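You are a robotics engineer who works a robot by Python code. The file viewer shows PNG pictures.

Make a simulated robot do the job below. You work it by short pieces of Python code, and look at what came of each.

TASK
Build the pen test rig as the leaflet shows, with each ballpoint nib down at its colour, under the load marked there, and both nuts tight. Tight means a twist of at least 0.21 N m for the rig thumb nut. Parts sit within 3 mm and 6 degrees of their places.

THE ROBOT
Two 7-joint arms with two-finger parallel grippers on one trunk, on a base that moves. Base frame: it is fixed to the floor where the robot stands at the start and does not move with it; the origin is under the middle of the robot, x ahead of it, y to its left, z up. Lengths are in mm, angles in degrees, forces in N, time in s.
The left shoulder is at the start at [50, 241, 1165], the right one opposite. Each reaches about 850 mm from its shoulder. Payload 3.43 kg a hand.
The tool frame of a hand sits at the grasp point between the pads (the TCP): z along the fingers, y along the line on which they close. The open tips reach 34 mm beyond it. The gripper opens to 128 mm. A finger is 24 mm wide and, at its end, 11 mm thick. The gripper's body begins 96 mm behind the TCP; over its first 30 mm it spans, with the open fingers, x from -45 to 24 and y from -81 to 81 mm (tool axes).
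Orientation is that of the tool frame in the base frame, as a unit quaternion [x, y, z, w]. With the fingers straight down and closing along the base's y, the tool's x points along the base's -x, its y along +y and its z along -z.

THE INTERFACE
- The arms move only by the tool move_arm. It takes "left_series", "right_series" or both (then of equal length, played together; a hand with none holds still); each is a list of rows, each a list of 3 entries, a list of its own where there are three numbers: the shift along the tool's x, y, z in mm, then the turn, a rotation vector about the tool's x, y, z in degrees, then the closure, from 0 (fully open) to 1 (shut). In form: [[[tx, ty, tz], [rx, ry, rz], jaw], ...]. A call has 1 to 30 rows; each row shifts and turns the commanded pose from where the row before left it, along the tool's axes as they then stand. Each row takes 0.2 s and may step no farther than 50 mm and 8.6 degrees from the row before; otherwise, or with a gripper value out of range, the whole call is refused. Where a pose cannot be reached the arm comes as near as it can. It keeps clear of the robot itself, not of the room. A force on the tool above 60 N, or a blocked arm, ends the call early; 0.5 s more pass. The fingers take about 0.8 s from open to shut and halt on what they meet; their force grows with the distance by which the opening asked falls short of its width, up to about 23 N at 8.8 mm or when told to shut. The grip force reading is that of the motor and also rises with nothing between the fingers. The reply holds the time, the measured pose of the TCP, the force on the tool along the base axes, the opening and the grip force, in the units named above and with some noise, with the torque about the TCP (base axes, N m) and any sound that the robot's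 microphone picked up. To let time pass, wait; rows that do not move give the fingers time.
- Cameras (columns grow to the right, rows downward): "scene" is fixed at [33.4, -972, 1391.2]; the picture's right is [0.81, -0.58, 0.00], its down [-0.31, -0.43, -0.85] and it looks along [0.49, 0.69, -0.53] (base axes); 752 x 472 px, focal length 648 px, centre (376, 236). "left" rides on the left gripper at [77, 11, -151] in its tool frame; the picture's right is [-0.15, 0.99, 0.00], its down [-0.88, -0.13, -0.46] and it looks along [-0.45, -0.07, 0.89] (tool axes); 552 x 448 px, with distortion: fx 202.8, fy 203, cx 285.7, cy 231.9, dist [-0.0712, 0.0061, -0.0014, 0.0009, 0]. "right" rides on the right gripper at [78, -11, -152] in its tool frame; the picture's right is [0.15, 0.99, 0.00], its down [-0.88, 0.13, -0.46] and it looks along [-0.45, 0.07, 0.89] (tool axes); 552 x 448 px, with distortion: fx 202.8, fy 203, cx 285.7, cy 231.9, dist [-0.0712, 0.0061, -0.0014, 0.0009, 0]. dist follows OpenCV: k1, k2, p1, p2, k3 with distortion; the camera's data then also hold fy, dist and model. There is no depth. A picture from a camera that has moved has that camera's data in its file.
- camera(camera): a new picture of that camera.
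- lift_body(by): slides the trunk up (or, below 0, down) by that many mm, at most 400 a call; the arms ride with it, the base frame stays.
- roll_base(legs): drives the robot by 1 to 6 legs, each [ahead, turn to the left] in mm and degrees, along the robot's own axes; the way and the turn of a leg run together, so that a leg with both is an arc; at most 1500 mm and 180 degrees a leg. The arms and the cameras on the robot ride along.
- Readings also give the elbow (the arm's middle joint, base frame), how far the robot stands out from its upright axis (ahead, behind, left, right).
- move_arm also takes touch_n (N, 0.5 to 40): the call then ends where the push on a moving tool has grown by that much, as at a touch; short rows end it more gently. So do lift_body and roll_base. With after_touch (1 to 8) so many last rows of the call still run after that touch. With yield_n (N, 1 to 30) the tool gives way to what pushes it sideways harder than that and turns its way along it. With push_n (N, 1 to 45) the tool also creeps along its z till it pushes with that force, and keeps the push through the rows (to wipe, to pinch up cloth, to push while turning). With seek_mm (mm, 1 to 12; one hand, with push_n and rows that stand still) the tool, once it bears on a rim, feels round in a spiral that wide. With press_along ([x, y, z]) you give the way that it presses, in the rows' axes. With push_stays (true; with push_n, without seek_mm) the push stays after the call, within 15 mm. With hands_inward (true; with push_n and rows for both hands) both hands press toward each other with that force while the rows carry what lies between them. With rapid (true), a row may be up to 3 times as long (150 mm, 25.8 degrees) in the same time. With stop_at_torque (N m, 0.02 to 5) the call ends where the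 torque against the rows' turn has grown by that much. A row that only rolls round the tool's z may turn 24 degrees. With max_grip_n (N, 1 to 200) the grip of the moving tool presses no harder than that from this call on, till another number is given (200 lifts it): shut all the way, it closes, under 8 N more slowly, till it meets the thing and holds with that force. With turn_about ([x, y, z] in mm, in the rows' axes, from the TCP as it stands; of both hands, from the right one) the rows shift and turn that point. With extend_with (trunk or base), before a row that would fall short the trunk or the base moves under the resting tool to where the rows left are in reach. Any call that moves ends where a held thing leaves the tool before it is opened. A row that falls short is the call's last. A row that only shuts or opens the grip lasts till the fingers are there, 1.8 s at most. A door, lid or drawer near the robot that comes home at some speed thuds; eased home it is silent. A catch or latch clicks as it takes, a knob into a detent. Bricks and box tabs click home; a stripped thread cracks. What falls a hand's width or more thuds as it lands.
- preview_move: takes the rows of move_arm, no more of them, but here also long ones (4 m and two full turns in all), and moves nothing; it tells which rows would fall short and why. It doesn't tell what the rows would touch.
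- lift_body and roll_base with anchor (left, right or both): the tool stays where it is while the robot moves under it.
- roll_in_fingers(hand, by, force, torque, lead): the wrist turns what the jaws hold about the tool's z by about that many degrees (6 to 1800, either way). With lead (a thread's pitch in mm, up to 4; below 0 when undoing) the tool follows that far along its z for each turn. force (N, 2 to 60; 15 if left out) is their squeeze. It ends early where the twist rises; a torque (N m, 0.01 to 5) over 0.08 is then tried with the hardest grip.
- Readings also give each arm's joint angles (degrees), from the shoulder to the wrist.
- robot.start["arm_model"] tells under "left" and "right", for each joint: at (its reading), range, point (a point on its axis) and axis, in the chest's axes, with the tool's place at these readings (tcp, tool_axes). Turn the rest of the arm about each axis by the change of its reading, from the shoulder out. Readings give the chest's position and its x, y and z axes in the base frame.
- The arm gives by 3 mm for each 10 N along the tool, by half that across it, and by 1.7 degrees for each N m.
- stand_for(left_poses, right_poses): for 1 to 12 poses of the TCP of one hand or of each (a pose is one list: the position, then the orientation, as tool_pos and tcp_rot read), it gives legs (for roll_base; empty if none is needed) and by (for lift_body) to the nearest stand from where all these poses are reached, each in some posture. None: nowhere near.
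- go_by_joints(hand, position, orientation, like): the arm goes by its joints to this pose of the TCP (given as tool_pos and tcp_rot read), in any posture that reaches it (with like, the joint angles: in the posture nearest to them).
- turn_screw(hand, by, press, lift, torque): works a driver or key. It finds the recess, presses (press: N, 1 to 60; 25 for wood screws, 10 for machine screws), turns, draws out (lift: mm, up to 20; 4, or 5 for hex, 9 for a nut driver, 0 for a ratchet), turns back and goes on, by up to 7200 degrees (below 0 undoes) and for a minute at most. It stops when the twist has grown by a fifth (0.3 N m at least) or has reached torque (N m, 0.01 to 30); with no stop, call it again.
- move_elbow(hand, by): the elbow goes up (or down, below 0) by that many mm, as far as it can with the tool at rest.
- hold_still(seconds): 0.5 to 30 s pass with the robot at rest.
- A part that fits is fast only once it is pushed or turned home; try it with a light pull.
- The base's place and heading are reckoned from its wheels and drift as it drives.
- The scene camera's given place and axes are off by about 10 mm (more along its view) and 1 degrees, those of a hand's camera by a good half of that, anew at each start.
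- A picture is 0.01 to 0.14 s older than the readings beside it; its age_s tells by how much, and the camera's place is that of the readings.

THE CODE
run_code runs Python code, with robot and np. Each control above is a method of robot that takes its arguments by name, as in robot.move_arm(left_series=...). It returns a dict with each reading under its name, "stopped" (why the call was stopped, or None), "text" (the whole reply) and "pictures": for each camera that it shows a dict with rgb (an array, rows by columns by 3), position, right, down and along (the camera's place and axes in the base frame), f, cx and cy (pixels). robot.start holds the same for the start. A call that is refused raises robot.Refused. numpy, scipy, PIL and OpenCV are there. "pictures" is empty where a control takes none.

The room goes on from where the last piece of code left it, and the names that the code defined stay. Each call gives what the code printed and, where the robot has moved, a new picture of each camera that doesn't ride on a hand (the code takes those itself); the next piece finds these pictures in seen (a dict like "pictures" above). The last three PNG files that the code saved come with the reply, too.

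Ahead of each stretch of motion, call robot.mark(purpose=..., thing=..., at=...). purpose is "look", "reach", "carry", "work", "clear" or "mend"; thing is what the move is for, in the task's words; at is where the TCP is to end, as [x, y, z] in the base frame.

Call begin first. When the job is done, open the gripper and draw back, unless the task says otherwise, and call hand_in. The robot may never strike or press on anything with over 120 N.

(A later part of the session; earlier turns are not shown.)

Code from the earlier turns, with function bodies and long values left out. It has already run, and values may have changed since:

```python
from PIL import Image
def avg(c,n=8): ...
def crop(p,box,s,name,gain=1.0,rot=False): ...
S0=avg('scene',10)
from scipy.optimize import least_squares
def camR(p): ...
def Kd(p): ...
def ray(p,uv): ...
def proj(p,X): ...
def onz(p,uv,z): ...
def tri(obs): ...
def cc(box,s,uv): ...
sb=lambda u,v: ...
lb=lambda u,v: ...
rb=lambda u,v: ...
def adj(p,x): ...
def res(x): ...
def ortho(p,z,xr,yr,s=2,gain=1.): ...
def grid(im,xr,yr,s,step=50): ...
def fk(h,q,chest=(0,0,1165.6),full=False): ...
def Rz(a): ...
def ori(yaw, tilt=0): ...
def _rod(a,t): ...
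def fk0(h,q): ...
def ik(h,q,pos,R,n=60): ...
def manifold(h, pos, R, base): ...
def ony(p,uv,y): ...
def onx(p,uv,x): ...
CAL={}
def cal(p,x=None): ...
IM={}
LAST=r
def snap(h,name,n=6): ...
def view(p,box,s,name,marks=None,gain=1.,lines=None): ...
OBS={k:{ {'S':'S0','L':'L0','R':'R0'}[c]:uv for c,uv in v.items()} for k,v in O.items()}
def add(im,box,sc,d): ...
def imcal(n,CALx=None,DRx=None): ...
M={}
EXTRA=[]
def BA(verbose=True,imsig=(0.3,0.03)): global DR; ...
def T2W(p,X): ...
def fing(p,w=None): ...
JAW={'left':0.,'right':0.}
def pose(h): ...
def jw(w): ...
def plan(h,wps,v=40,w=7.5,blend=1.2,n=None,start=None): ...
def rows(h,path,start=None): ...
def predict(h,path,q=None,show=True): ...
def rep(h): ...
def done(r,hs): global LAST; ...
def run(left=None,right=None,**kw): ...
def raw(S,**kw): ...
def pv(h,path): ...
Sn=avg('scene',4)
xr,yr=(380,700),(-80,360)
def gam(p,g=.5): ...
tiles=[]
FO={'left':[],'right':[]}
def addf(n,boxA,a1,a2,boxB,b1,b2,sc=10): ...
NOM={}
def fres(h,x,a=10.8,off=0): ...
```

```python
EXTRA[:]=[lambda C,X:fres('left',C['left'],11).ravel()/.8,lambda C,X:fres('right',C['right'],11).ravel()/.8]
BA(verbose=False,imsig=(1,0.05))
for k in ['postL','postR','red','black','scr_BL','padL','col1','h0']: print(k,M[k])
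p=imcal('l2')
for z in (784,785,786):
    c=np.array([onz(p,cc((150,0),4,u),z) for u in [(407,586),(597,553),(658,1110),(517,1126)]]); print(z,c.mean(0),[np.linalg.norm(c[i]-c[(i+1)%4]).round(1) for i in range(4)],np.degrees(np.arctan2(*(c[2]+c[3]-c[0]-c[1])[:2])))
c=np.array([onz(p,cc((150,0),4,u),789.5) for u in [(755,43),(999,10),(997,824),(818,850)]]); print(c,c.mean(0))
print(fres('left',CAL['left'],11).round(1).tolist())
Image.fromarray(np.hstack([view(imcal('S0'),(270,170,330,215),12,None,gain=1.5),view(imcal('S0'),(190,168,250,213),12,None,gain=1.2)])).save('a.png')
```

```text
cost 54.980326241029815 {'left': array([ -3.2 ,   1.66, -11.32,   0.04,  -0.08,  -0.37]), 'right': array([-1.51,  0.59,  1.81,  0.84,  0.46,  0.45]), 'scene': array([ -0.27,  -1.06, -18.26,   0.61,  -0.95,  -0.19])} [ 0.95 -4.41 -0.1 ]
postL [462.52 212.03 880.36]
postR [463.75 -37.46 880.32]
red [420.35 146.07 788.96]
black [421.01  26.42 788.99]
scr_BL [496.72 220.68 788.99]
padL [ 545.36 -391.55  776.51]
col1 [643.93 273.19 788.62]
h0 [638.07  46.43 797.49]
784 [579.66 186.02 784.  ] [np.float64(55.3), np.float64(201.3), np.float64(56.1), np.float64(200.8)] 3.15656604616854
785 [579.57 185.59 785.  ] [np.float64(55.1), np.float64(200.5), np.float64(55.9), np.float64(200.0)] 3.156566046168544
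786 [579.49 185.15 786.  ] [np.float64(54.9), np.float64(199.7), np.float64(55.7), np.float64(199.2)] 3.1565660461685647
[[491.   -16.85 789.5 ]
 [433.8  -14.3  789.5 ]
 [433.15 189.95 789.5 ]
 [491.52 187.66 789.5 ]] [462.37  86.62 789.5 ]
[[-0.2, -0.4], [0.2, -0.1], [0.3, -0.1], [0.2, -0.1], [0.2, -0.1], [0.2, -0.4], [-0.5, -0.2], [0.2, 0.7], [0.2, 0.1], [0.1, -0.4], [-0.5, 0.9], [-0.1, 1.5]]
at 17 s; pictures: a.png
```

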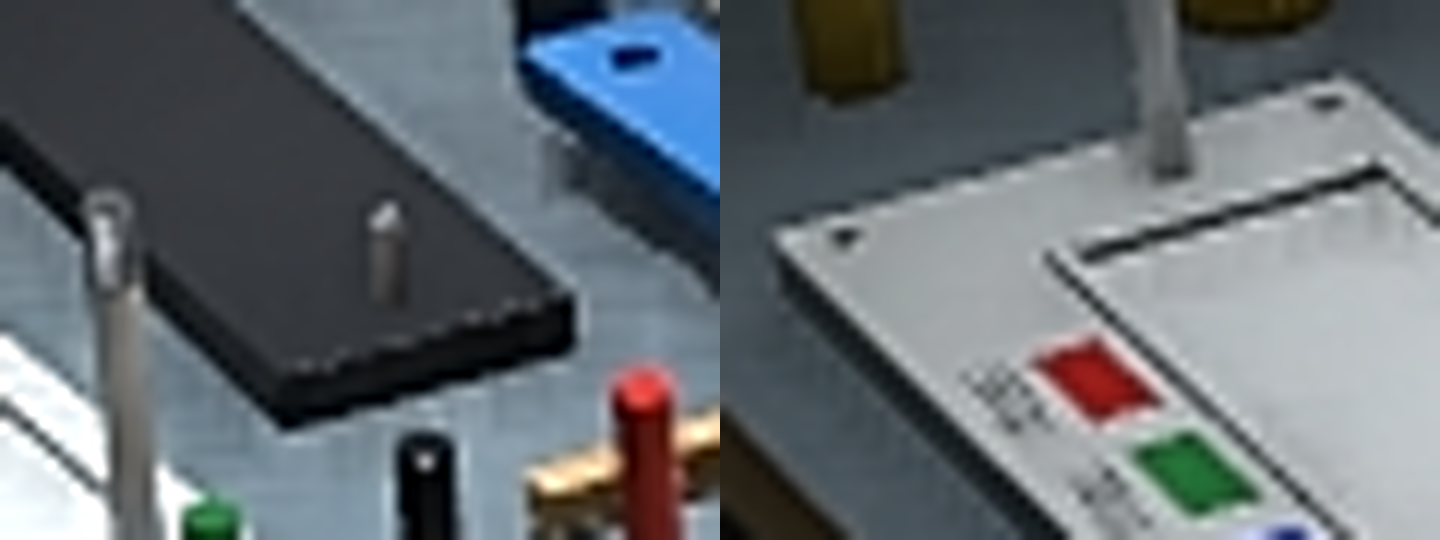

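```python
def touch(h,d,step=1.,n=10,f=3.,back=None,**kw):
    p,R=pose(h); d=np.array(d,float); dl=(R.T@d*step).round(3).tolist()
    S=[[dl,[0,0,0],JAW[h]] for i in range(n)]
    if back is not None:
        S.append([(R.T@np.array(back,float)).round(3).tolist(),[0,0,0],JAW[h]]); kw['after_touch']=1
    return raw({h:S},touch_n=f,**kw)
robot.mark(purpose='reach',thing='platen',at=[579.5,185,815])
pa=plan('left',[([579.5,185,845],ori(86.84),76),([579.5,185,816],None,None,20)]); run(left=pa)
p=snap('left','l3')
_=view(imcal('l3'),(150,0,450,300),3,'a.png',M,gain=1.3)
```

```text
left t=18.3 stop=None pos=[579.1 183.1 816.3] yaw=86.92 tilt=0.17 roll=-0.32 F=[-0.2, 0.0, 0.0] T=[0.0, 0.0, -0.01] w=76.1 gf=0.0 elbow=[302.8, 220.3, 1174.6] q=[94.8, 17.1, -124.1, 61.6, 110.9, -64.0, 98.8] chestz=1162.3
extra {"left joints allow a turn about the tool's z of": [270.0, -80.0]}
l3 cam in tool [  77.04   11.72 -150.7 ] [-0.4511, -0.0643, 0.8901]
at 18 s; pictures: scene, a.png
```

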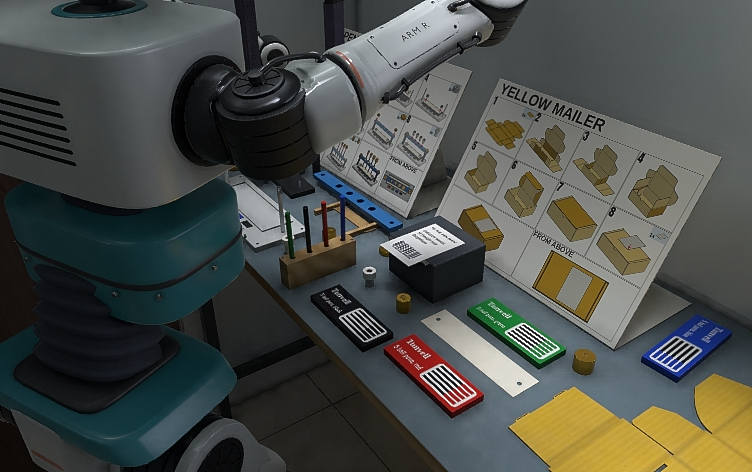

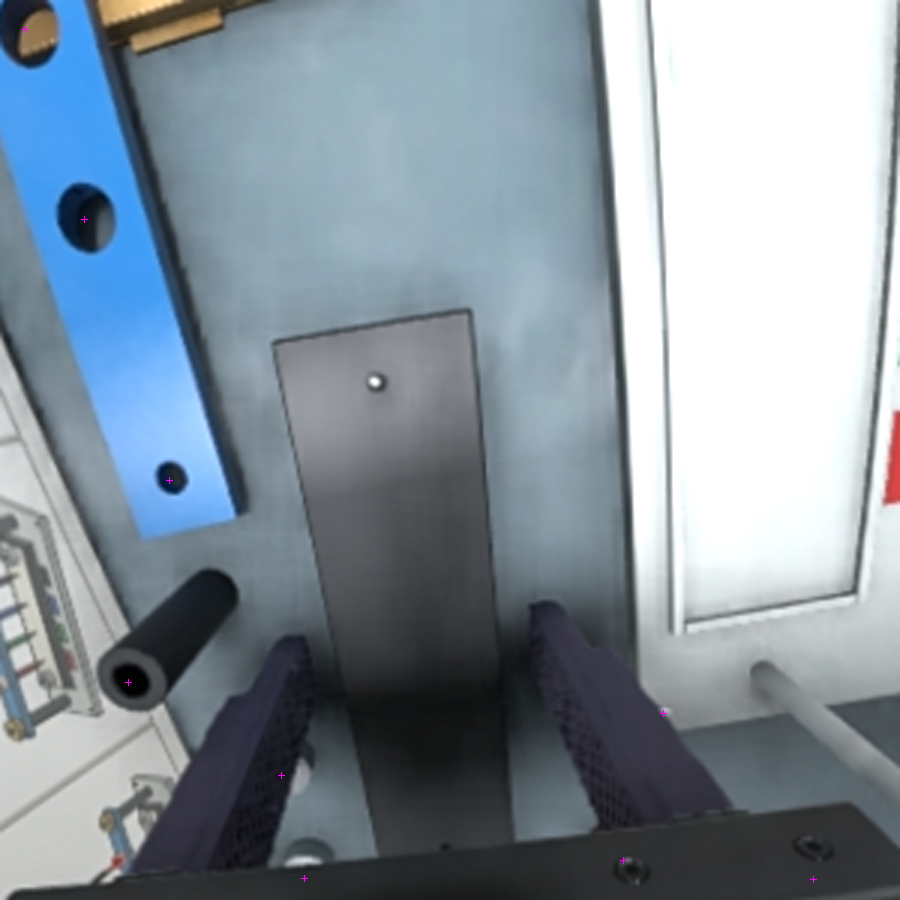

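```python
r=touch('left',[0,0,-1],step=1.0,n=12,f=2.5); print(r['text'])
```

```text
left t=19.8 stop=stopped in row 5 (left hand): the force on the tool changed by as much as was asked; the commanded pose now lies on the row's line, as far along as the tool got pos=[578.8 184.  813.3] yaw=87.08 tilt=0.17 roll=-0.32 F=[-0.7, 0.1, 0.3] T=[-0.07, 0.05, 0.01] w=76.2 gf=0.0 elbow=[306.1, 218.2, 1173.3] q=[94.4, 17.2, -124.0, 61.5, 110.7, -63.9, 98.8] chestz=1162.3
extra {"left joints allow a turn about the tool's z of": [270.0, -80.0], 'stopped in row 5 (left hand)': "the force on the tool changed by as much as was asked; the commanded pose now lies on the row's line, as far along as the tool got"}
time: 19.8
left_tool_pos: [578.8, 184.0, 813.3]
left_tcp_rot: [-0.689, 0.725, -0.001, 0.003]
left_wrist_force: [-0.7, 0.1, 0.3]
left_wrist_torque: [-0.07, 0.05, 0.01]
left_grip_width: 76.2
left_gripper_force: 0.0
left_joint angles: [94.4, 17.2, -124.0, 61.5, 110.7, -63.9, 98.8]
left_elbow: [306.1, 218.2, 1173.3]
right_tool_pos: [435.6, -178.1, 1148.2]
right_tcp_rot: [-0.23, 0.973, 0.0, 0.0]
right_wrist_force: [-1.1, 0.1, 0.4]
right_wrist_torque: [0.0, -0.01, -0.01]
right_grip_width: 128.2
right_gripper_force: 0.0
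right_joint angles: [104.8, 26.1, -59.2, 116.2, -58.8, 115.4, -78.9]
right_elbow: [585.1, -398.1, 1245.0]
left joints allow a turn about the tool's z of: [270.0, -80.0]
trunk travel left (down, up): [-334.0, 67.0]
robot x, y, heading: [134.9, -217.4, 26.4]
stands out: [646.0, 280.0, 392.0, 430.0]
chest position: [132.7, -220.3, 1162.3]
chest axes: [[0.8946, 0.4468, 0.0001], [-0.4468, 0.8946, 0.0001], [-0.0001, -0.0001, 1.0]]
stopped in row 5 (left hand): the force on the tool changed by as much as was asked; the commanded pose now lies on the row's line, as far along as the tool got
at 20 s; pictures: scene
```

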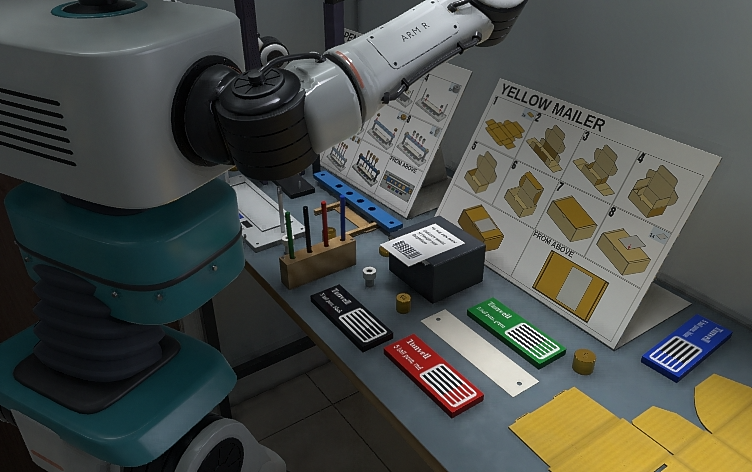

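```python
def shut(h,w=0,n=1,**kw): return raw({h:[[[0,0,0],[0,0,0],jw(w)]]*n},**kw)
p0,R0_=pose('left')
raw({'left':[[(R0_.T@np.array([0.4,0,3.5])).tolist(),[0,0,0],jw(70)],[[0,0,0],[0,0,0],1.0]]})
p=snap('left','l4')
_=view(imcal('l4'),(150,0,450,300),3,'a.png',M,gain=1.3)
```

```text
left t=21.0 stop=None pos=[577.8 185.8 817. ] yaw=87.08 tilt=0.17 roll=-0.32 F=[-0.5, 0.4, 0.4] T=[0.03, -0.02, -0.01] w=55.7 gf=23.0 elbow=[305.6, 224.3, 1174.9] q=[94.7, 17.3, -123.8, 61.5, 110.8, -64.3, 98.6] chestz=1162.3
extra {"left joints allow a turn about the tool's z of": [270.0, -80.0]}
l4 cam in tool [  76.62   10.35 -151.09] [-0.4524, -0.0657, 0.8894]
at 21 s; pictures: scene, a.png
```

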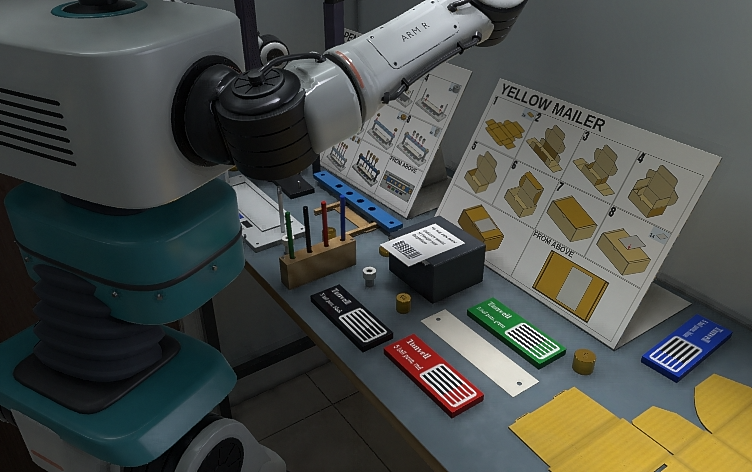

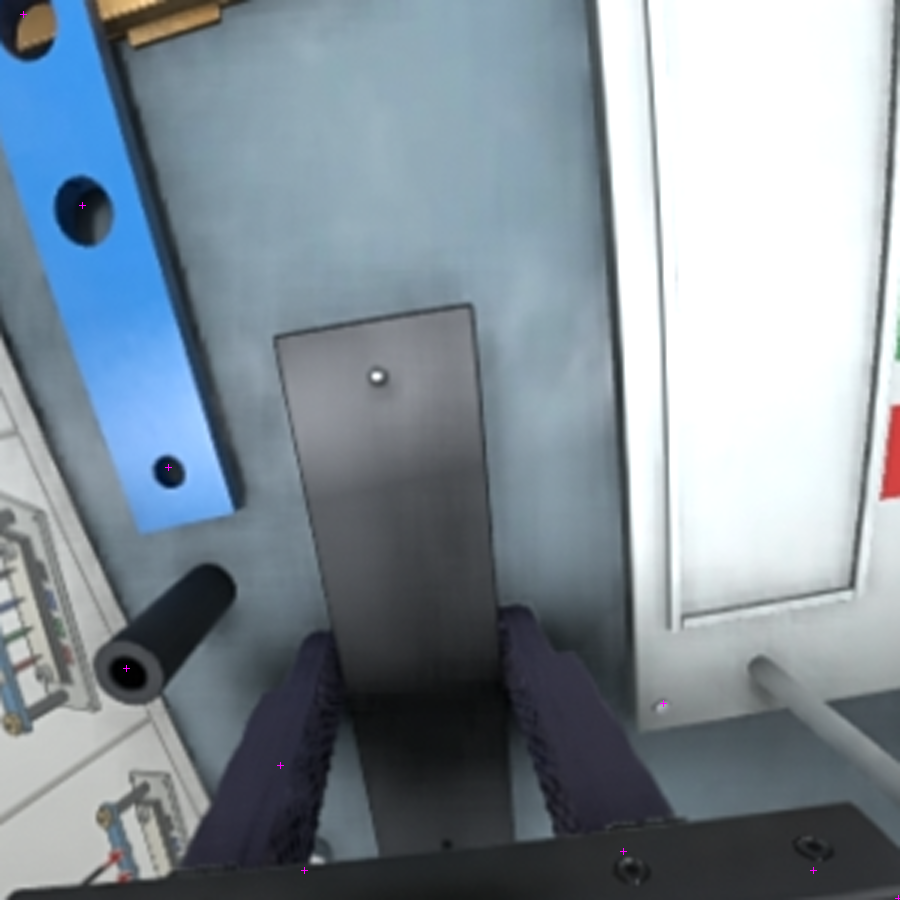

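```python
add('l3',(150,0),3,dict(h0=(86,217),barL=(171,477),sp2=(129,680),scr_BL=(665,712)))
add('l4',(150,0),3,dict(h0=(83,211),barL=(169,472),sp2=(127,673),scr_BL=(661,707)))
def fkw(h,r):
    B=np.array(r['chest axes']).T; p,R,_,_=fk0(h,r[h+'_joint angles']); return B@p+r['chest position'],B@R
def camtool(q):
    # tool pose that belongs to a calibrated camera pose
    m=cal(NOM[q['hand']]); R=camR(q)@camR(m).T; return q['position']-R@m['position'],R
def pnp(n,obs=None,sig=(1.2,0.08)):
    q=imcal(n); obs=obs or [(M[k],OBS[k][n]) for k in OBS if n in OBS[k] and k in M]
    X=np.array([o[0] for o in obs]);U=np.array([o[1] for o in obs])
    s=least_squares(lambda x:np.r_[((proj(adj(q,x),X)-U)/.25).ravel(),x/np.repeat(sig,3)],np.zeros(6),loss='soft_l1')
    print(n,'corr',s.x,'rms',np.sqrt(((proj(adj(q,s.x),X)-U)**2).mean()).round(2)); return adj(q,s.x)
for n in ('La','l1','l2','l3','l4'):
    q=pnp(n); print('   reading',IM[n]['tp'],'by camera',camtool(imcal(n))[0],'by picture',camtool(q)[0])
print(fkw('left',LAST)[0])
```

```text
La corr [-0.23  0.76  0.59  0.03  0.    0.02] rms 0.16
   reading [ 515.3  254.7 1251.9] by camera [ 515.72  254.77 1252.36] by picture [ 515.46  255.63 1252.95]
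l1 corr [ 0.53 -1.   -0.35 -0.02 -0.02  0.01] rms 0.13
   reading [ 561.8  170.3 1022.9] by camera [ 561.22  172.55 1022.45] by picture [ 561.81  171.52 1022.11]
l2 corr [ 0.33 -0.78  0.38 -0.    0.01 -0.02] rms 0.14
   reading [572.9 155.4 872.8] by camera [571.61 156.63 872.75] by picture [571.96 155.84 873.12]
l3 corr [ 0.49  0.42  0.09 -0.03 -0.04  0.05] rms 0.13
   reading [579.1 183.1 816.3] by camera [578.13 183.23 816.03] by picture [578.66 183.59 816.09]
l4 corr [-0.29 -1.36  0.12 -0.01  0.    0.08] rms 0.14
   reading [577.8 185.8 817. ] by camera [578.46 186.48 817.26] by picture [578.04 185.12 817.37]
[577.23 185.15 816.7 ]
at 21 s; pictures: none, as the robot has not moved
```

```python
BA(verbose=False,imsig=(.8,0.04))
Q={n:pnp(n) for n in ('l1','l2','l3','l4')}
for k in ['postL','postR','red','black','scr_BL','padL','col1','h0','sp2']: print(k,M[k])
for a,b in (((407,586),(273,342)),((597,553),(471,309)),((508,627),(376,382))): print(tri([(Q['l2'],cc((150,0),4,a)),(Q['l3'],cc((150,0),3,b))]))
print('rim',tri([(Q['l2'],cc((150,0),4,(818,850))),(Q['l3'],cc((150,0),3,(685,621))),(Q['l4'],cc((150,0),3,(682,616)))]),tri([(Q['l2'],cc((150,0),4,(997,824))),(Q['l3'],cc((150,0),3,(857,593))),(Q['l4'],cc((150,0),3,(854,588)))]))
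xr,yr=(410,630),(-30,300)
Image.fromarray(grid(ortho(Q['l2'],789,xr,yr,4.5,1.1),xr,yr,4.5,10)).save('a.png')
Image.fromarray(grid(ortho(Q['l4'],789,xr,yr,4.5,1.1),xr,yr,4.5,10)).save('b.png')
```

```text
cost 58.3711003955927 {'left': array([ -3.35,   1.7 , -11.45,   0.06,  -0.04,  -0.4 ]), 'right': array([-1.67,  0.62,  1.93,  0.85,  0.52,  0.42]), 'scene': array([  0.76,  -0.98, -18.51,   0.63,  -1.02,  -0.2 ])} [ 0.96 -4.83 -0.1 ]
l1 corr [ 0.52 -0.83 -0.37 -0.01 -0.02  0.  ] rms 0.13
l2 corr [ 0.22 -0.59  0.27  0.01  0.01 -0.03] rms 0.14
l3 corr [ 0.38  0.7  -0.01 -0.01 -0.02  0.  ] rms 0.09
l4 corr [-0.41 -1.1   0.03  0.    0.02  0.03] rms 0.1
postL [462.36 212.11 880.42]
postR [463.76 -37.49 880.38]
red [420.2  146.11 789.02]
black [420.95  26.43 789.04]
scr_BL [496.7  221.03 789.05]
padL [ 545.65 -391.46  776.33]
col1 [643.69 273.4  788.66]
h0 [637.99  46.65 797.44]
sp2 [645.51 151.93 846.01]
(array([601.15,  83.64, 788.6 ]), [[0.1, -0.0], [-0.1, 0.0]])
(array([546.6 ,  86.18, 787.22]), [[0.2, 0.0], [-0.3, -0.1]])
(array([574.81,  99.4 , 799.1 ]), [[0.0, -0.0], [-0.0, 0.0]])
rim (array([494.84, 181.87, 801.56]), [[0.0, 0.1], [0.1, 0.1], [-0.1, -0.2]]) (array([436.56, 185.54, 795.75]), [[-0.2, -0.7], [0.3, 0.6], [-0.1, 0.4]])
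at 21 s; pictures: a.png, b.png
```

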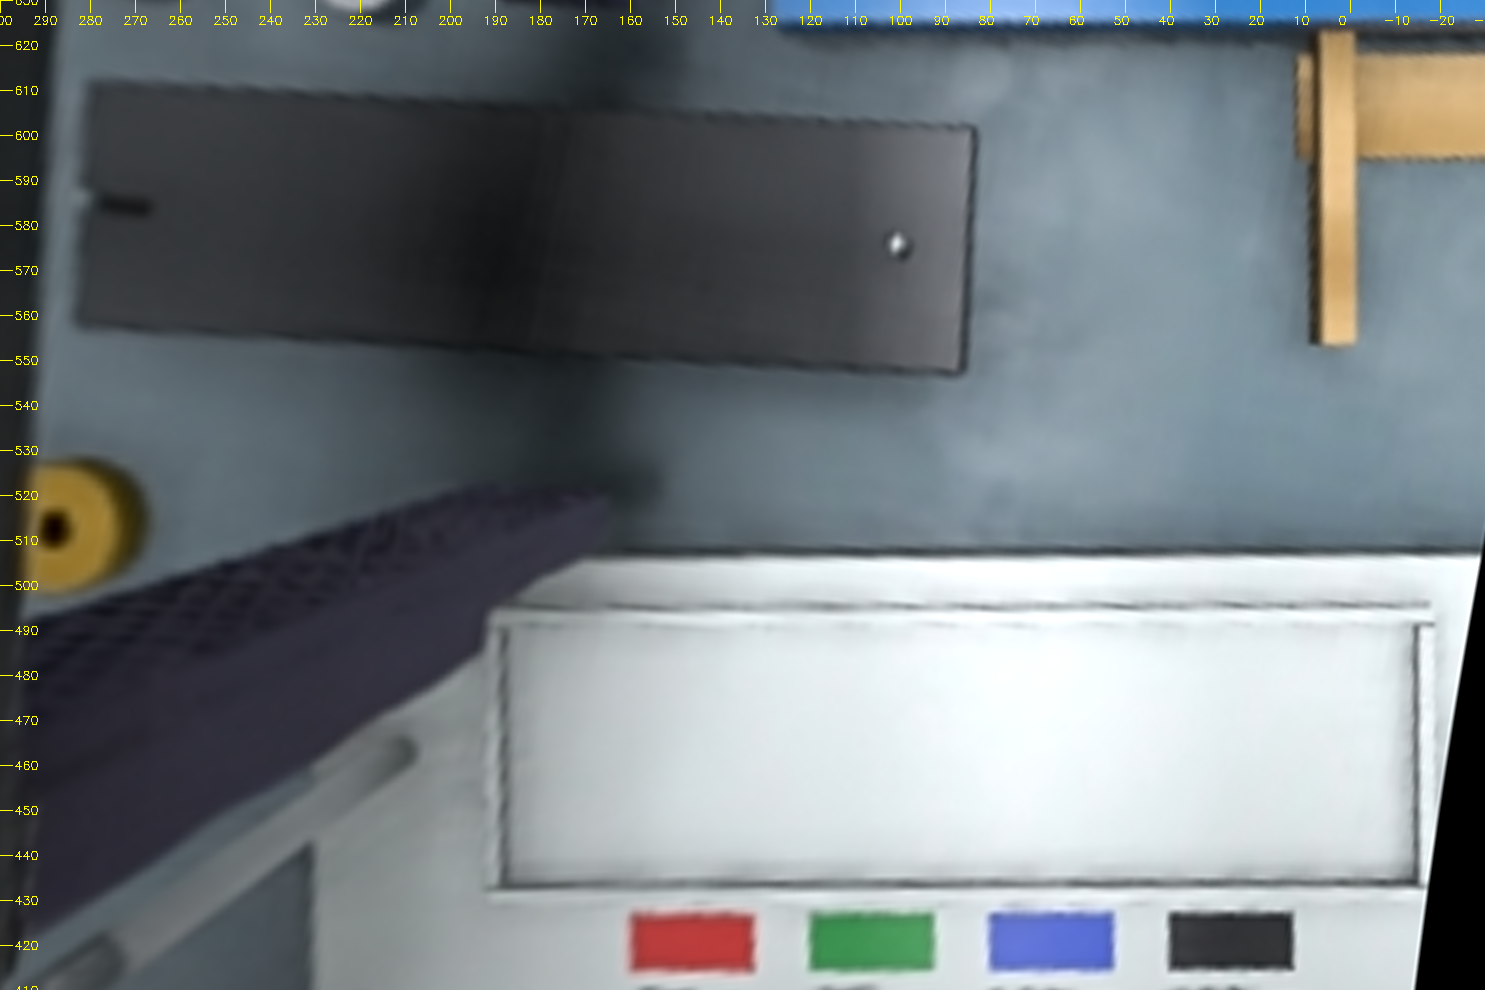

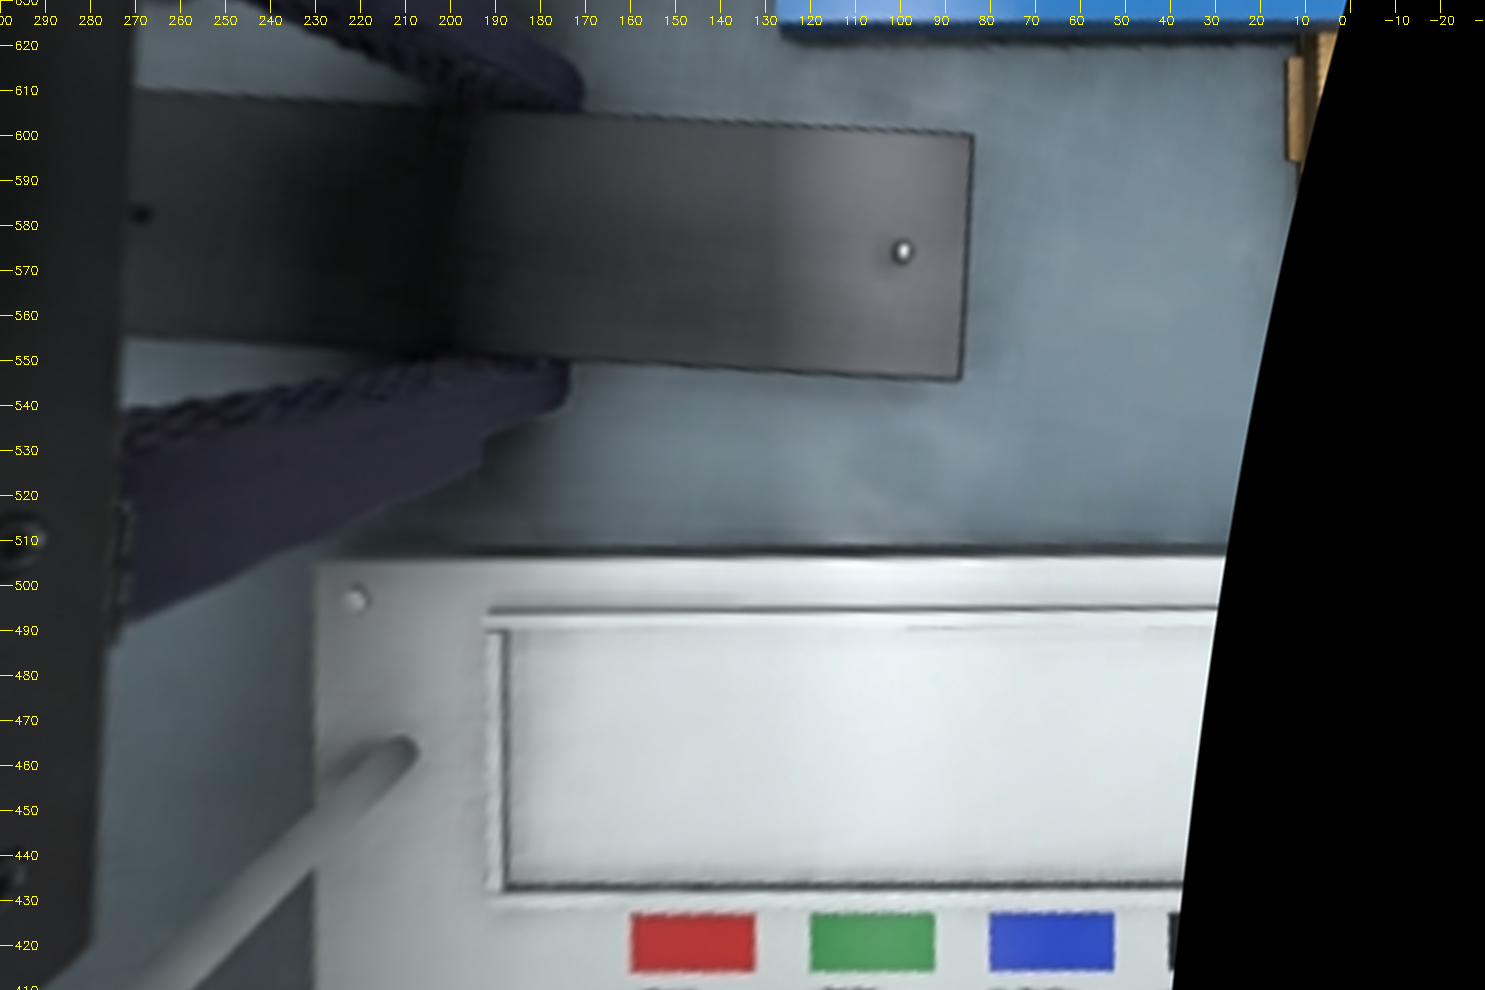

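```python
robot.mark(purpose='carry',thing='platen',at=[462.3,86.7,827.5])
pa=plan('left',[([578,183,848],None,None,20),([530,92,852],ori(90.32),None,35),([475,86.7,848],None,None,30),([462.3,86.7,836],None,None,15)]); predict('left',pa); run(left=pa)
p=snap('left','l5')
xr,yr=(390,540),(-60,240)
Image.fromarray(grid(ortho(imcal('l5'),789,xr,yr,4.5,1.1),xr,yr,4.5,10)).save('b.png')
_=view(imcal('l5'),(150,0,450,300),3.5,'a.png',M,gain=1.1)
```

```text
left elbow end [ 268.  244. 1240.] ymax 244.0 zmin 1181.0 q end [ 108.   24. -130.  104.  101.  -55.  134.] margin [62. 41. 17. 40. 53. 49. 38.]
left t=23.2 stop=None pos=[461.5  86.7 837.9] yaw=90.00 tilt=-0.00 roll=0.32 F=[0.1, 0.4, -2.5] T=[0.0, 0.0, -0.01] w=55.7 gf=22.8 elbow=[263.8, 249.2, 1230.0] q=[105.6, 25.9, -127.0, 103.7, 98.3, -58.3, 134.4] chestz=1164.2
extra {"left joints allow a turn about the tool's z of": [300.0, -40.0]}
l5 cam in tool [  76.3    11.85 -150.74] [-0.4499, -0.0674, 0.8905]
at 23 s; pictures: scene, b.png, a.png
```

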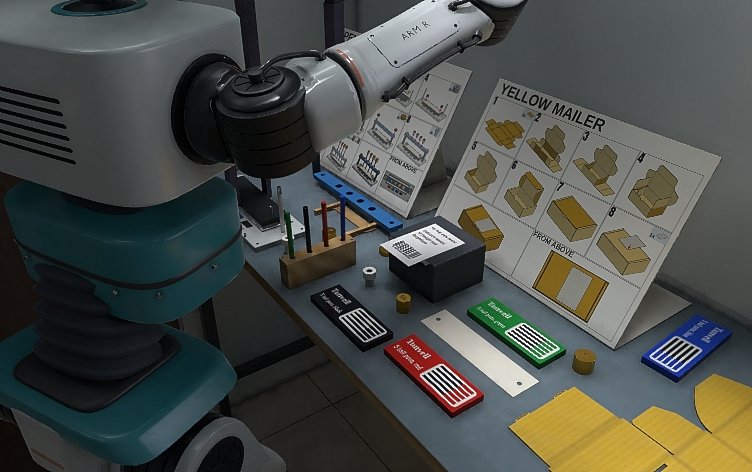

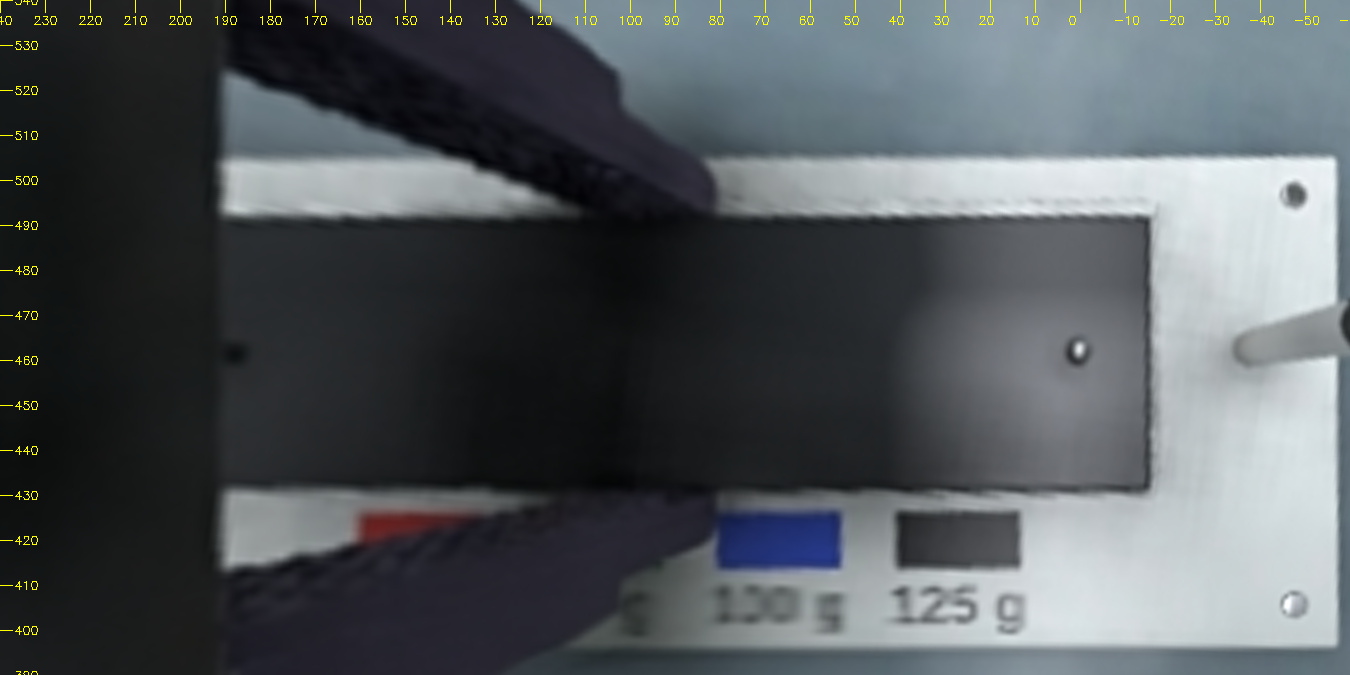

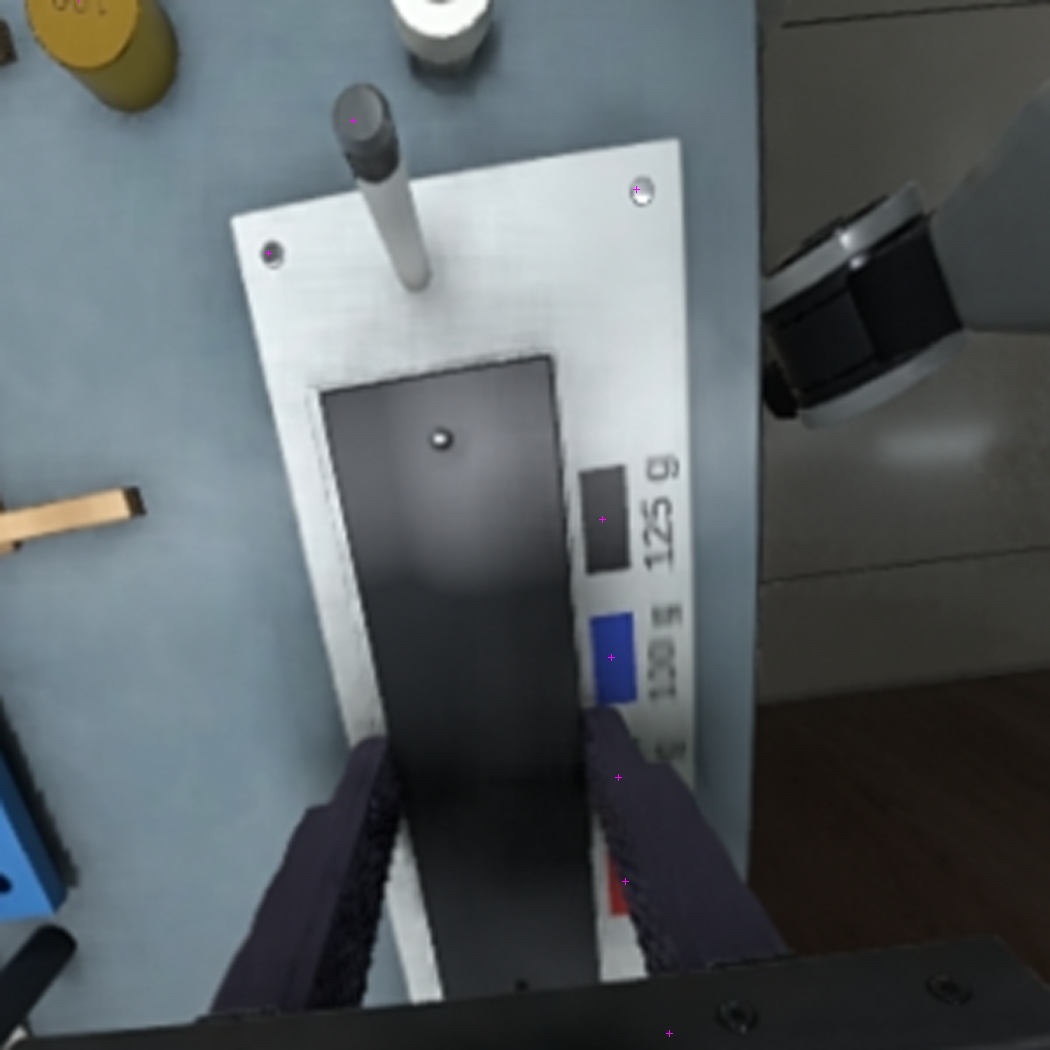

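```python
add('l5',(150,0),3.5,dict(scr_BR=(272,254),scr_FR=(642,191),black=(605,519),blue=(613,658),postR=(360,114)))
BA(verbose=False,imsig=(.8,0.04)); q=pnp('l5'); print(q['position'],camtool(q))
for k in ['postL','postR','red','black','scr_BL','scr_BR','scr_FL','scr_FR']: print(k,M[k])
for z in (807,809): print([onz(q,cc((150,0),3.5,u),z) for u in ((320,392),(551,356),(441,439),(521,986))])
print('post base',onz(q,cc((150,0),3.5,(415,276)),789))
```

```text
cost 59.533220708613726 {'left': array([ -3.39,   1.74, -11.49,   0.07,  -0.04,  -0.37]), 'right': array([-1.72,  0.66,  1.89,  0.87,  0.53,  0.46]), 'scene': array([  0.12,  -1.12, -18.88,   0.61,  -1.  ,  -0.15])} [ 0.89 -4.88 -0.1 ]
l5 corr [ 0.57 -0.12 -0.12 -0.01 -0.01  0.02] rms 0.08
[453.94   6.16 999.59] (array([461.5 ,  87.17, 837.49]), array([[ 0., -1., -0.],
       [-1., -0., -0.],
       [ 0.,  0., -1.]]))
postL [462.33 212.11 880.78]
postR [463.22 -37.98 880.79]
red [420.01 146.24 789.13]
black [420.67  26.54 789.14]
scr_BL [496.57 221.1  789.15]
scr_BR [497.26 -47.63 789.11]
scr_FL [405.44 221.16 789.13]
scr_FR [406.45 -47.72 789.15]
[array([488.88, -13.67, 807.  ]), array([433.51, -13.26, 807.  ]), array([461.85,   0.82, 807.  ]), array([461.49, 172.43, 807.  ])]
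[array([488.51, -13.46, 809.  ]), array([433.72, -13.06, 809.  ]), array([461.77,   0.88, 809.  ]), array([461.41, 170.7 , 809.  ])]
post base [463.17 -37.4  789.  ]
at 23 s; pictures: none, as the robot has not moved
```

```python
def rel(h,ds,jaw=None,rots=None):
    p,R=pose(h); j=JAW[h] if jaw is None else jw(jaw)
    return [[(R.T@np.array(d,float)).round(3).tolist(),[0,0,0] if rots is None or i>=len(rots) else (R.T@np.array(rots[i],float)).round(3).tolist(),j] for i,d in enumerate(ds)]
r=raw({'left':rel('left',[[1.2,.5,-2],[0,0,-2]]+[[0,0,-1]]*12,rots=[[0,0,.1]])},touch_n=4)
p=snap('left','l6'); print(camtool(imcal('l6'))[0],fkw('left',LAST)[0])
xr,yr=(390,540),(-60,240)
Image.fromarray(grid(ortho(imcal('l6'),792,xr,yr,4.5,1.1),xr,yr,4.5,10)).save('b.png')
Sn=avg('scene',3); _=view(Sn,(225,165,315,255),10,'a.png',gain=1.5)
```

```text
left t=24.6 stop=stopped in row 5 (left hand): the force on the tool changed by as much as was asked; the commanded pose now lies on the row's line, as far along as the tool got pos=[463.8  86.9 833.4] yaw=90.00 tilt=-0.00 roll=0.32 F=[0.8, 0.2, -2.0] T=[0.0, -0.01, 0.01] w=55.7 gf=22.7 elbow=[264.1, 249.3, 1223.3] q=[104.9, 25.6, -126.9, 102.9, 98.0, -58.2, 134.1] chestz=1164.2
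extra {"left joints allow a turn about the tool's z of": [300.0, -40.0], 'stopped in row 5 (left hand)': "the force on the tool changed by as much as was asked; the commanded pose now lies on the row's line, as far along as the tool got"}
l6 cam in tool [  75.4    11.66 -151.64] [-0.4532, -0.0659, 0.8889]
[463.16  88.97 834.28] [464.45  87.37 833.36]
at 25 s; pictures: scene, b.png, a.png
```

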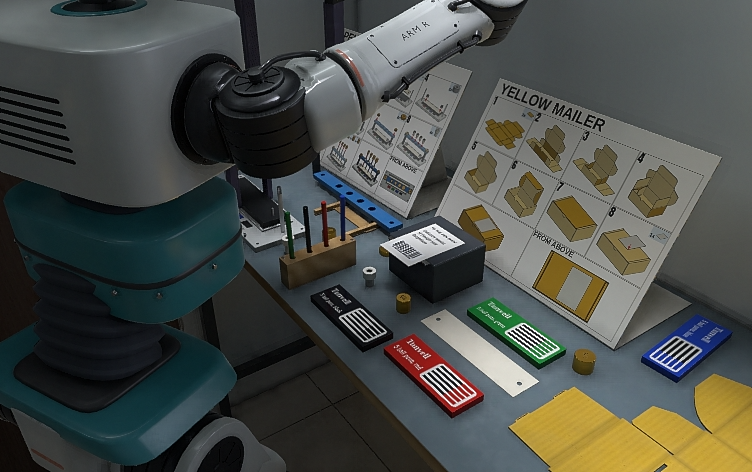

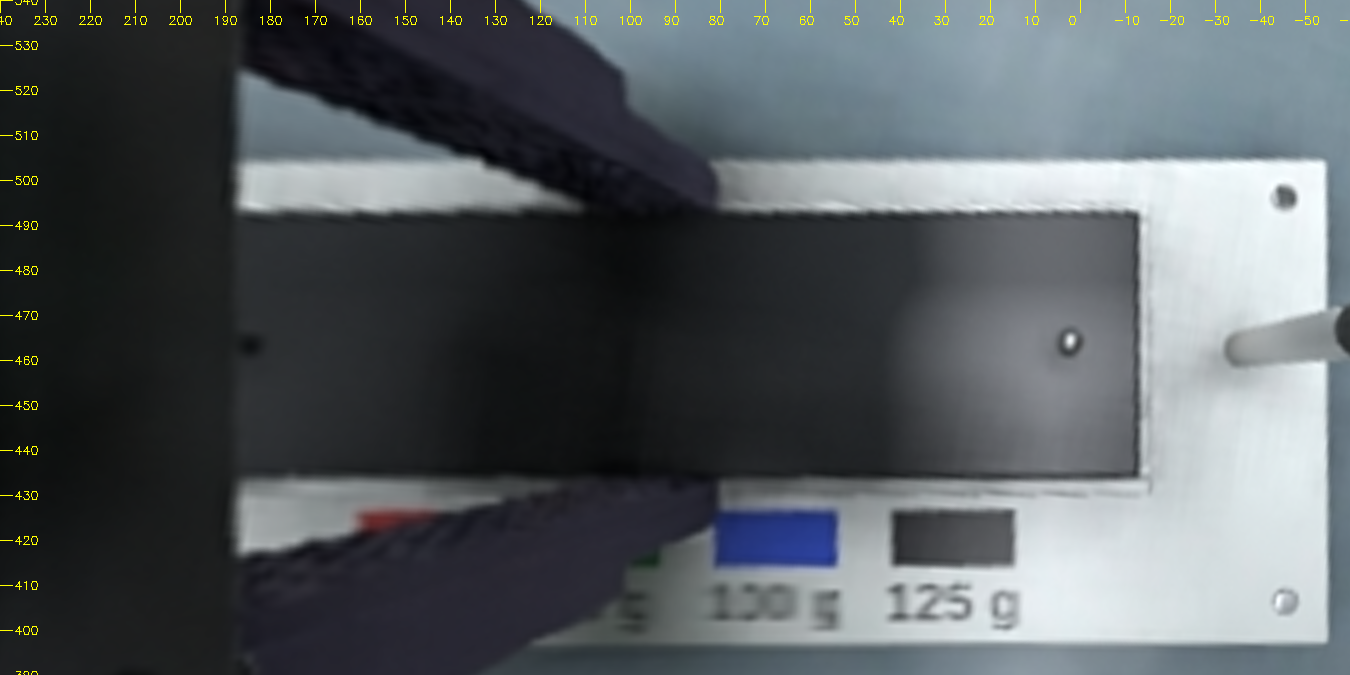

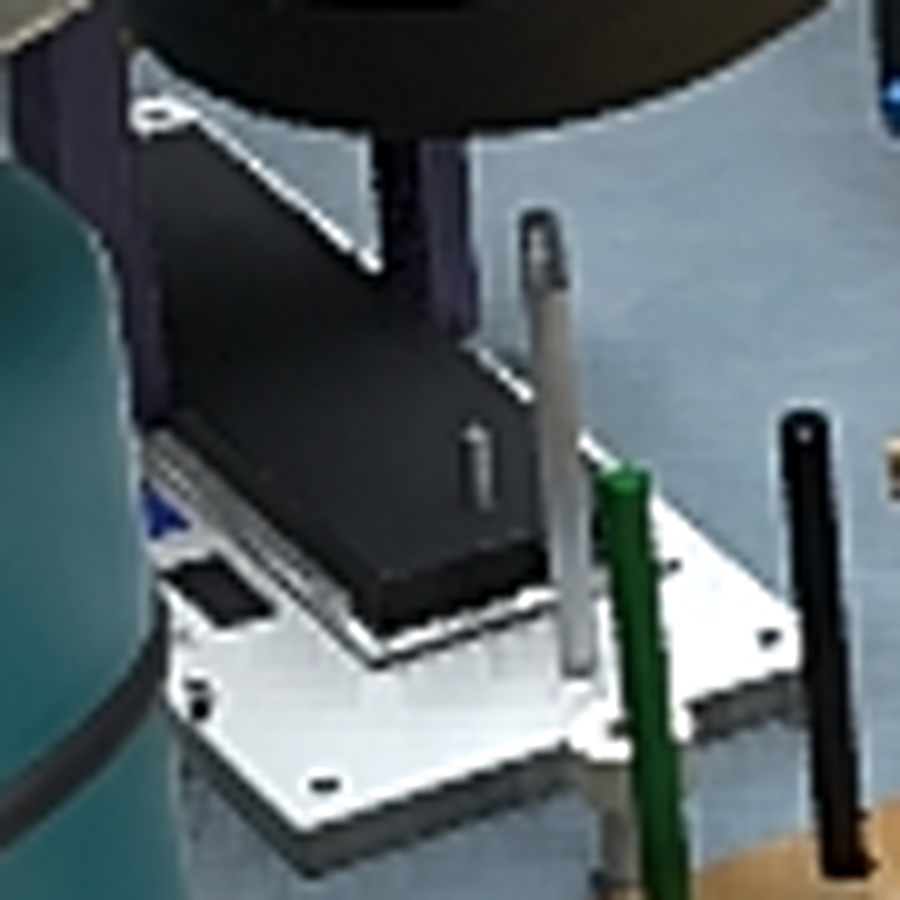

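```python
def blob(q,X,rx,ry,dark=True,s=6):
    # centroid of a patch that differs from its surround, in the rectified picture
    X=np.array(X,float)
    for it in range(3):
        xr,yr=(X[0]-rx,X[0]+rx),(X[1]-ry,X[1]+ry)
        a=ortho(q,X[2],xr,yr,s).astype(float); g=a.min(2)
        lo,hi=np.percentile(g,10),np.percentile(g,90); w=np.clip(((lo+hi)/2-g)/(hi-lo)*6+.5,0,1)
        if not dark: w=1-w
        vv,uu=np.mgrid[:w.shape[0],:w.shape[1]]
        X=np.array([xr[1]-(w*vv).sum()/w.sum()/s,yr[1]-(w*uu).sum()/w.sum()/s,X[2]])
    return X
def addblob(n,ks):
    q=imcal(n)
    for k in ks:
        X=blob(q,M[k],*((8.5,18) if k in ('red','green','blue','black') else (5,5))); OBS[k][n]=proj(q,X)[0]; print(k,X-M[k])
addblob('l6',['black','blue','scr_BR'])
q=pnp('l6'); print(camtool(q)[0])
_=view(q,(200,30,360,200),7,'a.png',M,gain=1.1)
print(robot.hold_still(seconds=1)['left_wrist_force'])
```

```text
black [-0.46  2.5   0.  ]
blue [0.23 5.16 0.  ]
scr_BR [-0.49  1.3   0.  ]
l6 corr [ 0.27 -2.04 -1.63 -0.02 -0.01  0.32] rms 0.94
[462.99  86.91 832.63]
[0.4, -1.0, -1.3]
at 26 s; pictures: scene, a.png
```

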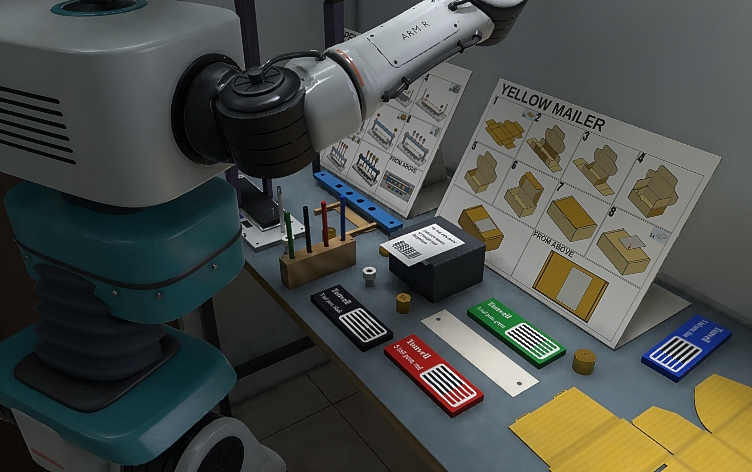

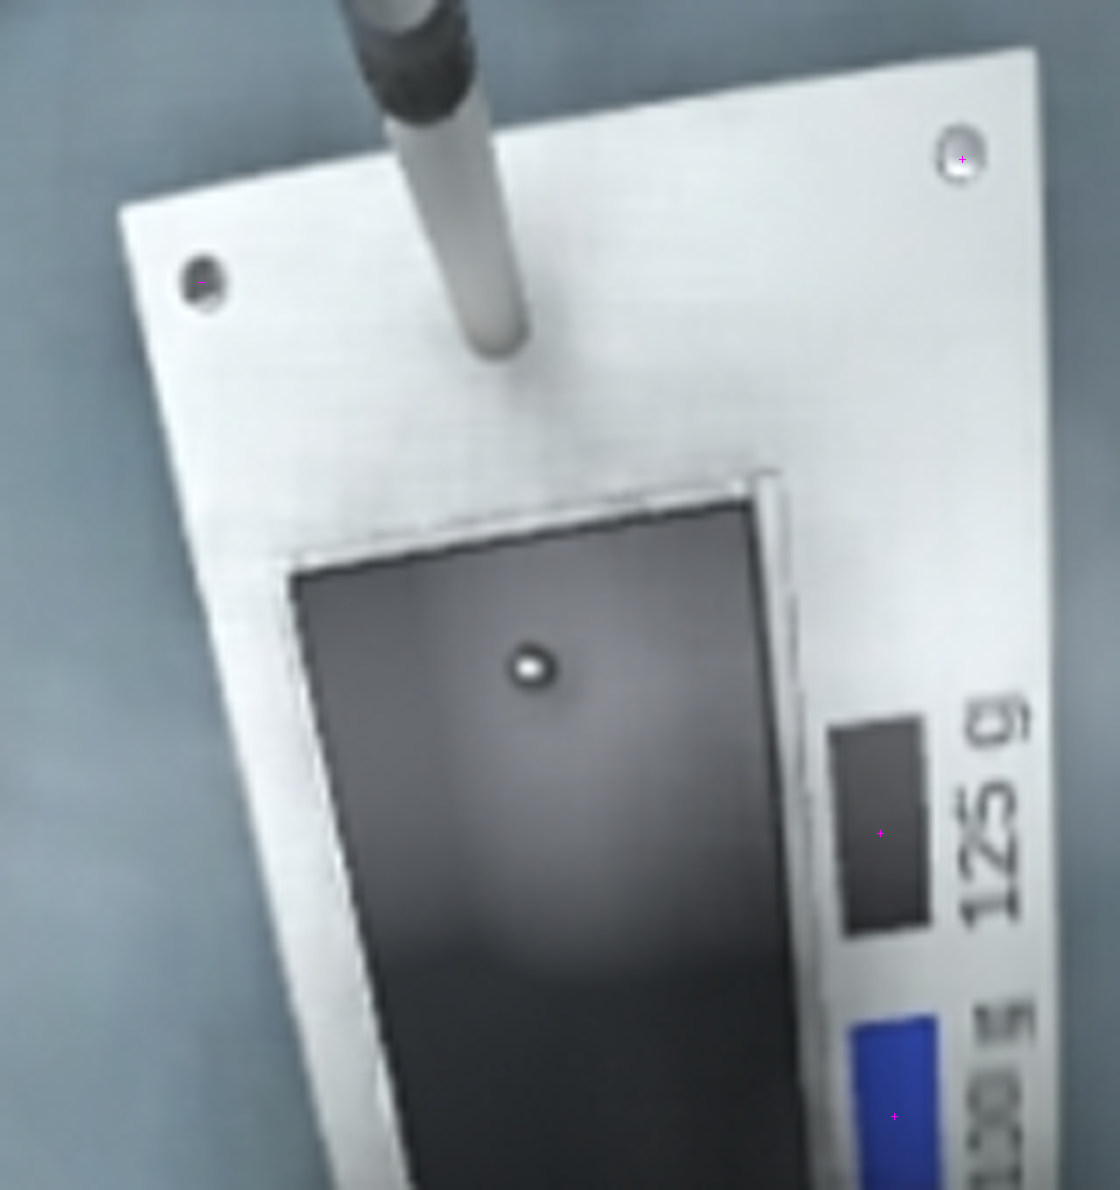

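```python
OBS['blue'].pop('l6')
add('l6',(200,30),7,dict(scr_BR=(204,283),scr_FR=(961,154),black=(881,829)))
q=pnp('l6'); print(camtool(q)[0])
for z in (803,805): print([onz(q,cc((200,30),7,u),z) for u in ((289,575),(753,499),(532,667),(412,1189),(812,1189))])
print('rim outer',[onz(q,cc((200,30),7,u),793) for u in ((779,472),(822,940),(757,476))], 'post',onz(q,cc((200,30),7,(496,326)),789))
```

```text
l6 corr [ 0.61 -1.69 -0.71 -0.01 -0.02  0.01] rms 0.14
[463.8   87.24 833.55]
[array([491.34, -13.42, 803.  ]), array([435.78, -13.43, 803.  ]), array([464.2 ,   0.83, 803.  ]), array([491.48,  63.94, 803.  ]), array([435.59,  71.81, 803.  ])]
[array([490.98, -13.22, 805.  ]), array([435.99, -13.24, 805.  ]), array([464.12,   0.88, 805.  ]), array([491.12,  63.33, 805.  ]), array([435.81,  71.12, 805.  ])]
rim outer [array([431.25, -16.93, 793.  ]), array([430.41,  39.72, 793.  ]), array([433.96, -16.85, 793.  ])] post [463.16 -37.7  789.  ]
at 26 s; pictures: none, as the robot has not moved
```

```python
r=raw({'left':rel('left',[[-0.9,0,0.2],[0,0,0]]+[[0,0,-1]]*10)},touch_n=5)
p=snap('left','l7'); print(camtool(imcal('l7'))[0],fkw('left',LAST)[0])
Sn=avg('scene',3); _=view(Sn,(225,165,315,255),10,'a.png',gain=1.5)
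_=view(imcal('l7'),(200,30,360,200),7,'b.png',M,gain=1.1)
```

```text
left t=27.8 stop=stopped in row 8 (left hand): the force on the tool changed by as much as was asked; the commanded pose now lies on the row's line, as far along as the tool got pos=[462.8  88.1 831.8] yaw=90.32 tilt=-0.57 roll=0.24 F=[0.6, 0.3, -0.7] T=[-0.14, -0.09, 0.06] w=55.7 gf=23.7 elbow=[265.8, 252.3, 1222.9] q=[104.4, 26.1, -126.8, 102.9, 98.0, -57.9, 133.8] chestz=1164.2
extra {"left joints allow a turn about the tool's z of": [300.0, -40.0], 'stopped in row 8 (left hand)': "the force on the tool changed by as much as was asked; the commanded pose now lies on the row's line, as far along as the tool got"}
l7 cam in tool [  78.04   10.88 -150.59] [-0.4519, -0.0661, 0.8896]
[462.98  87.3  831.52] [462.87  87.32 830.74]
at 28 s; pictures: scene, a.png, b.png
```

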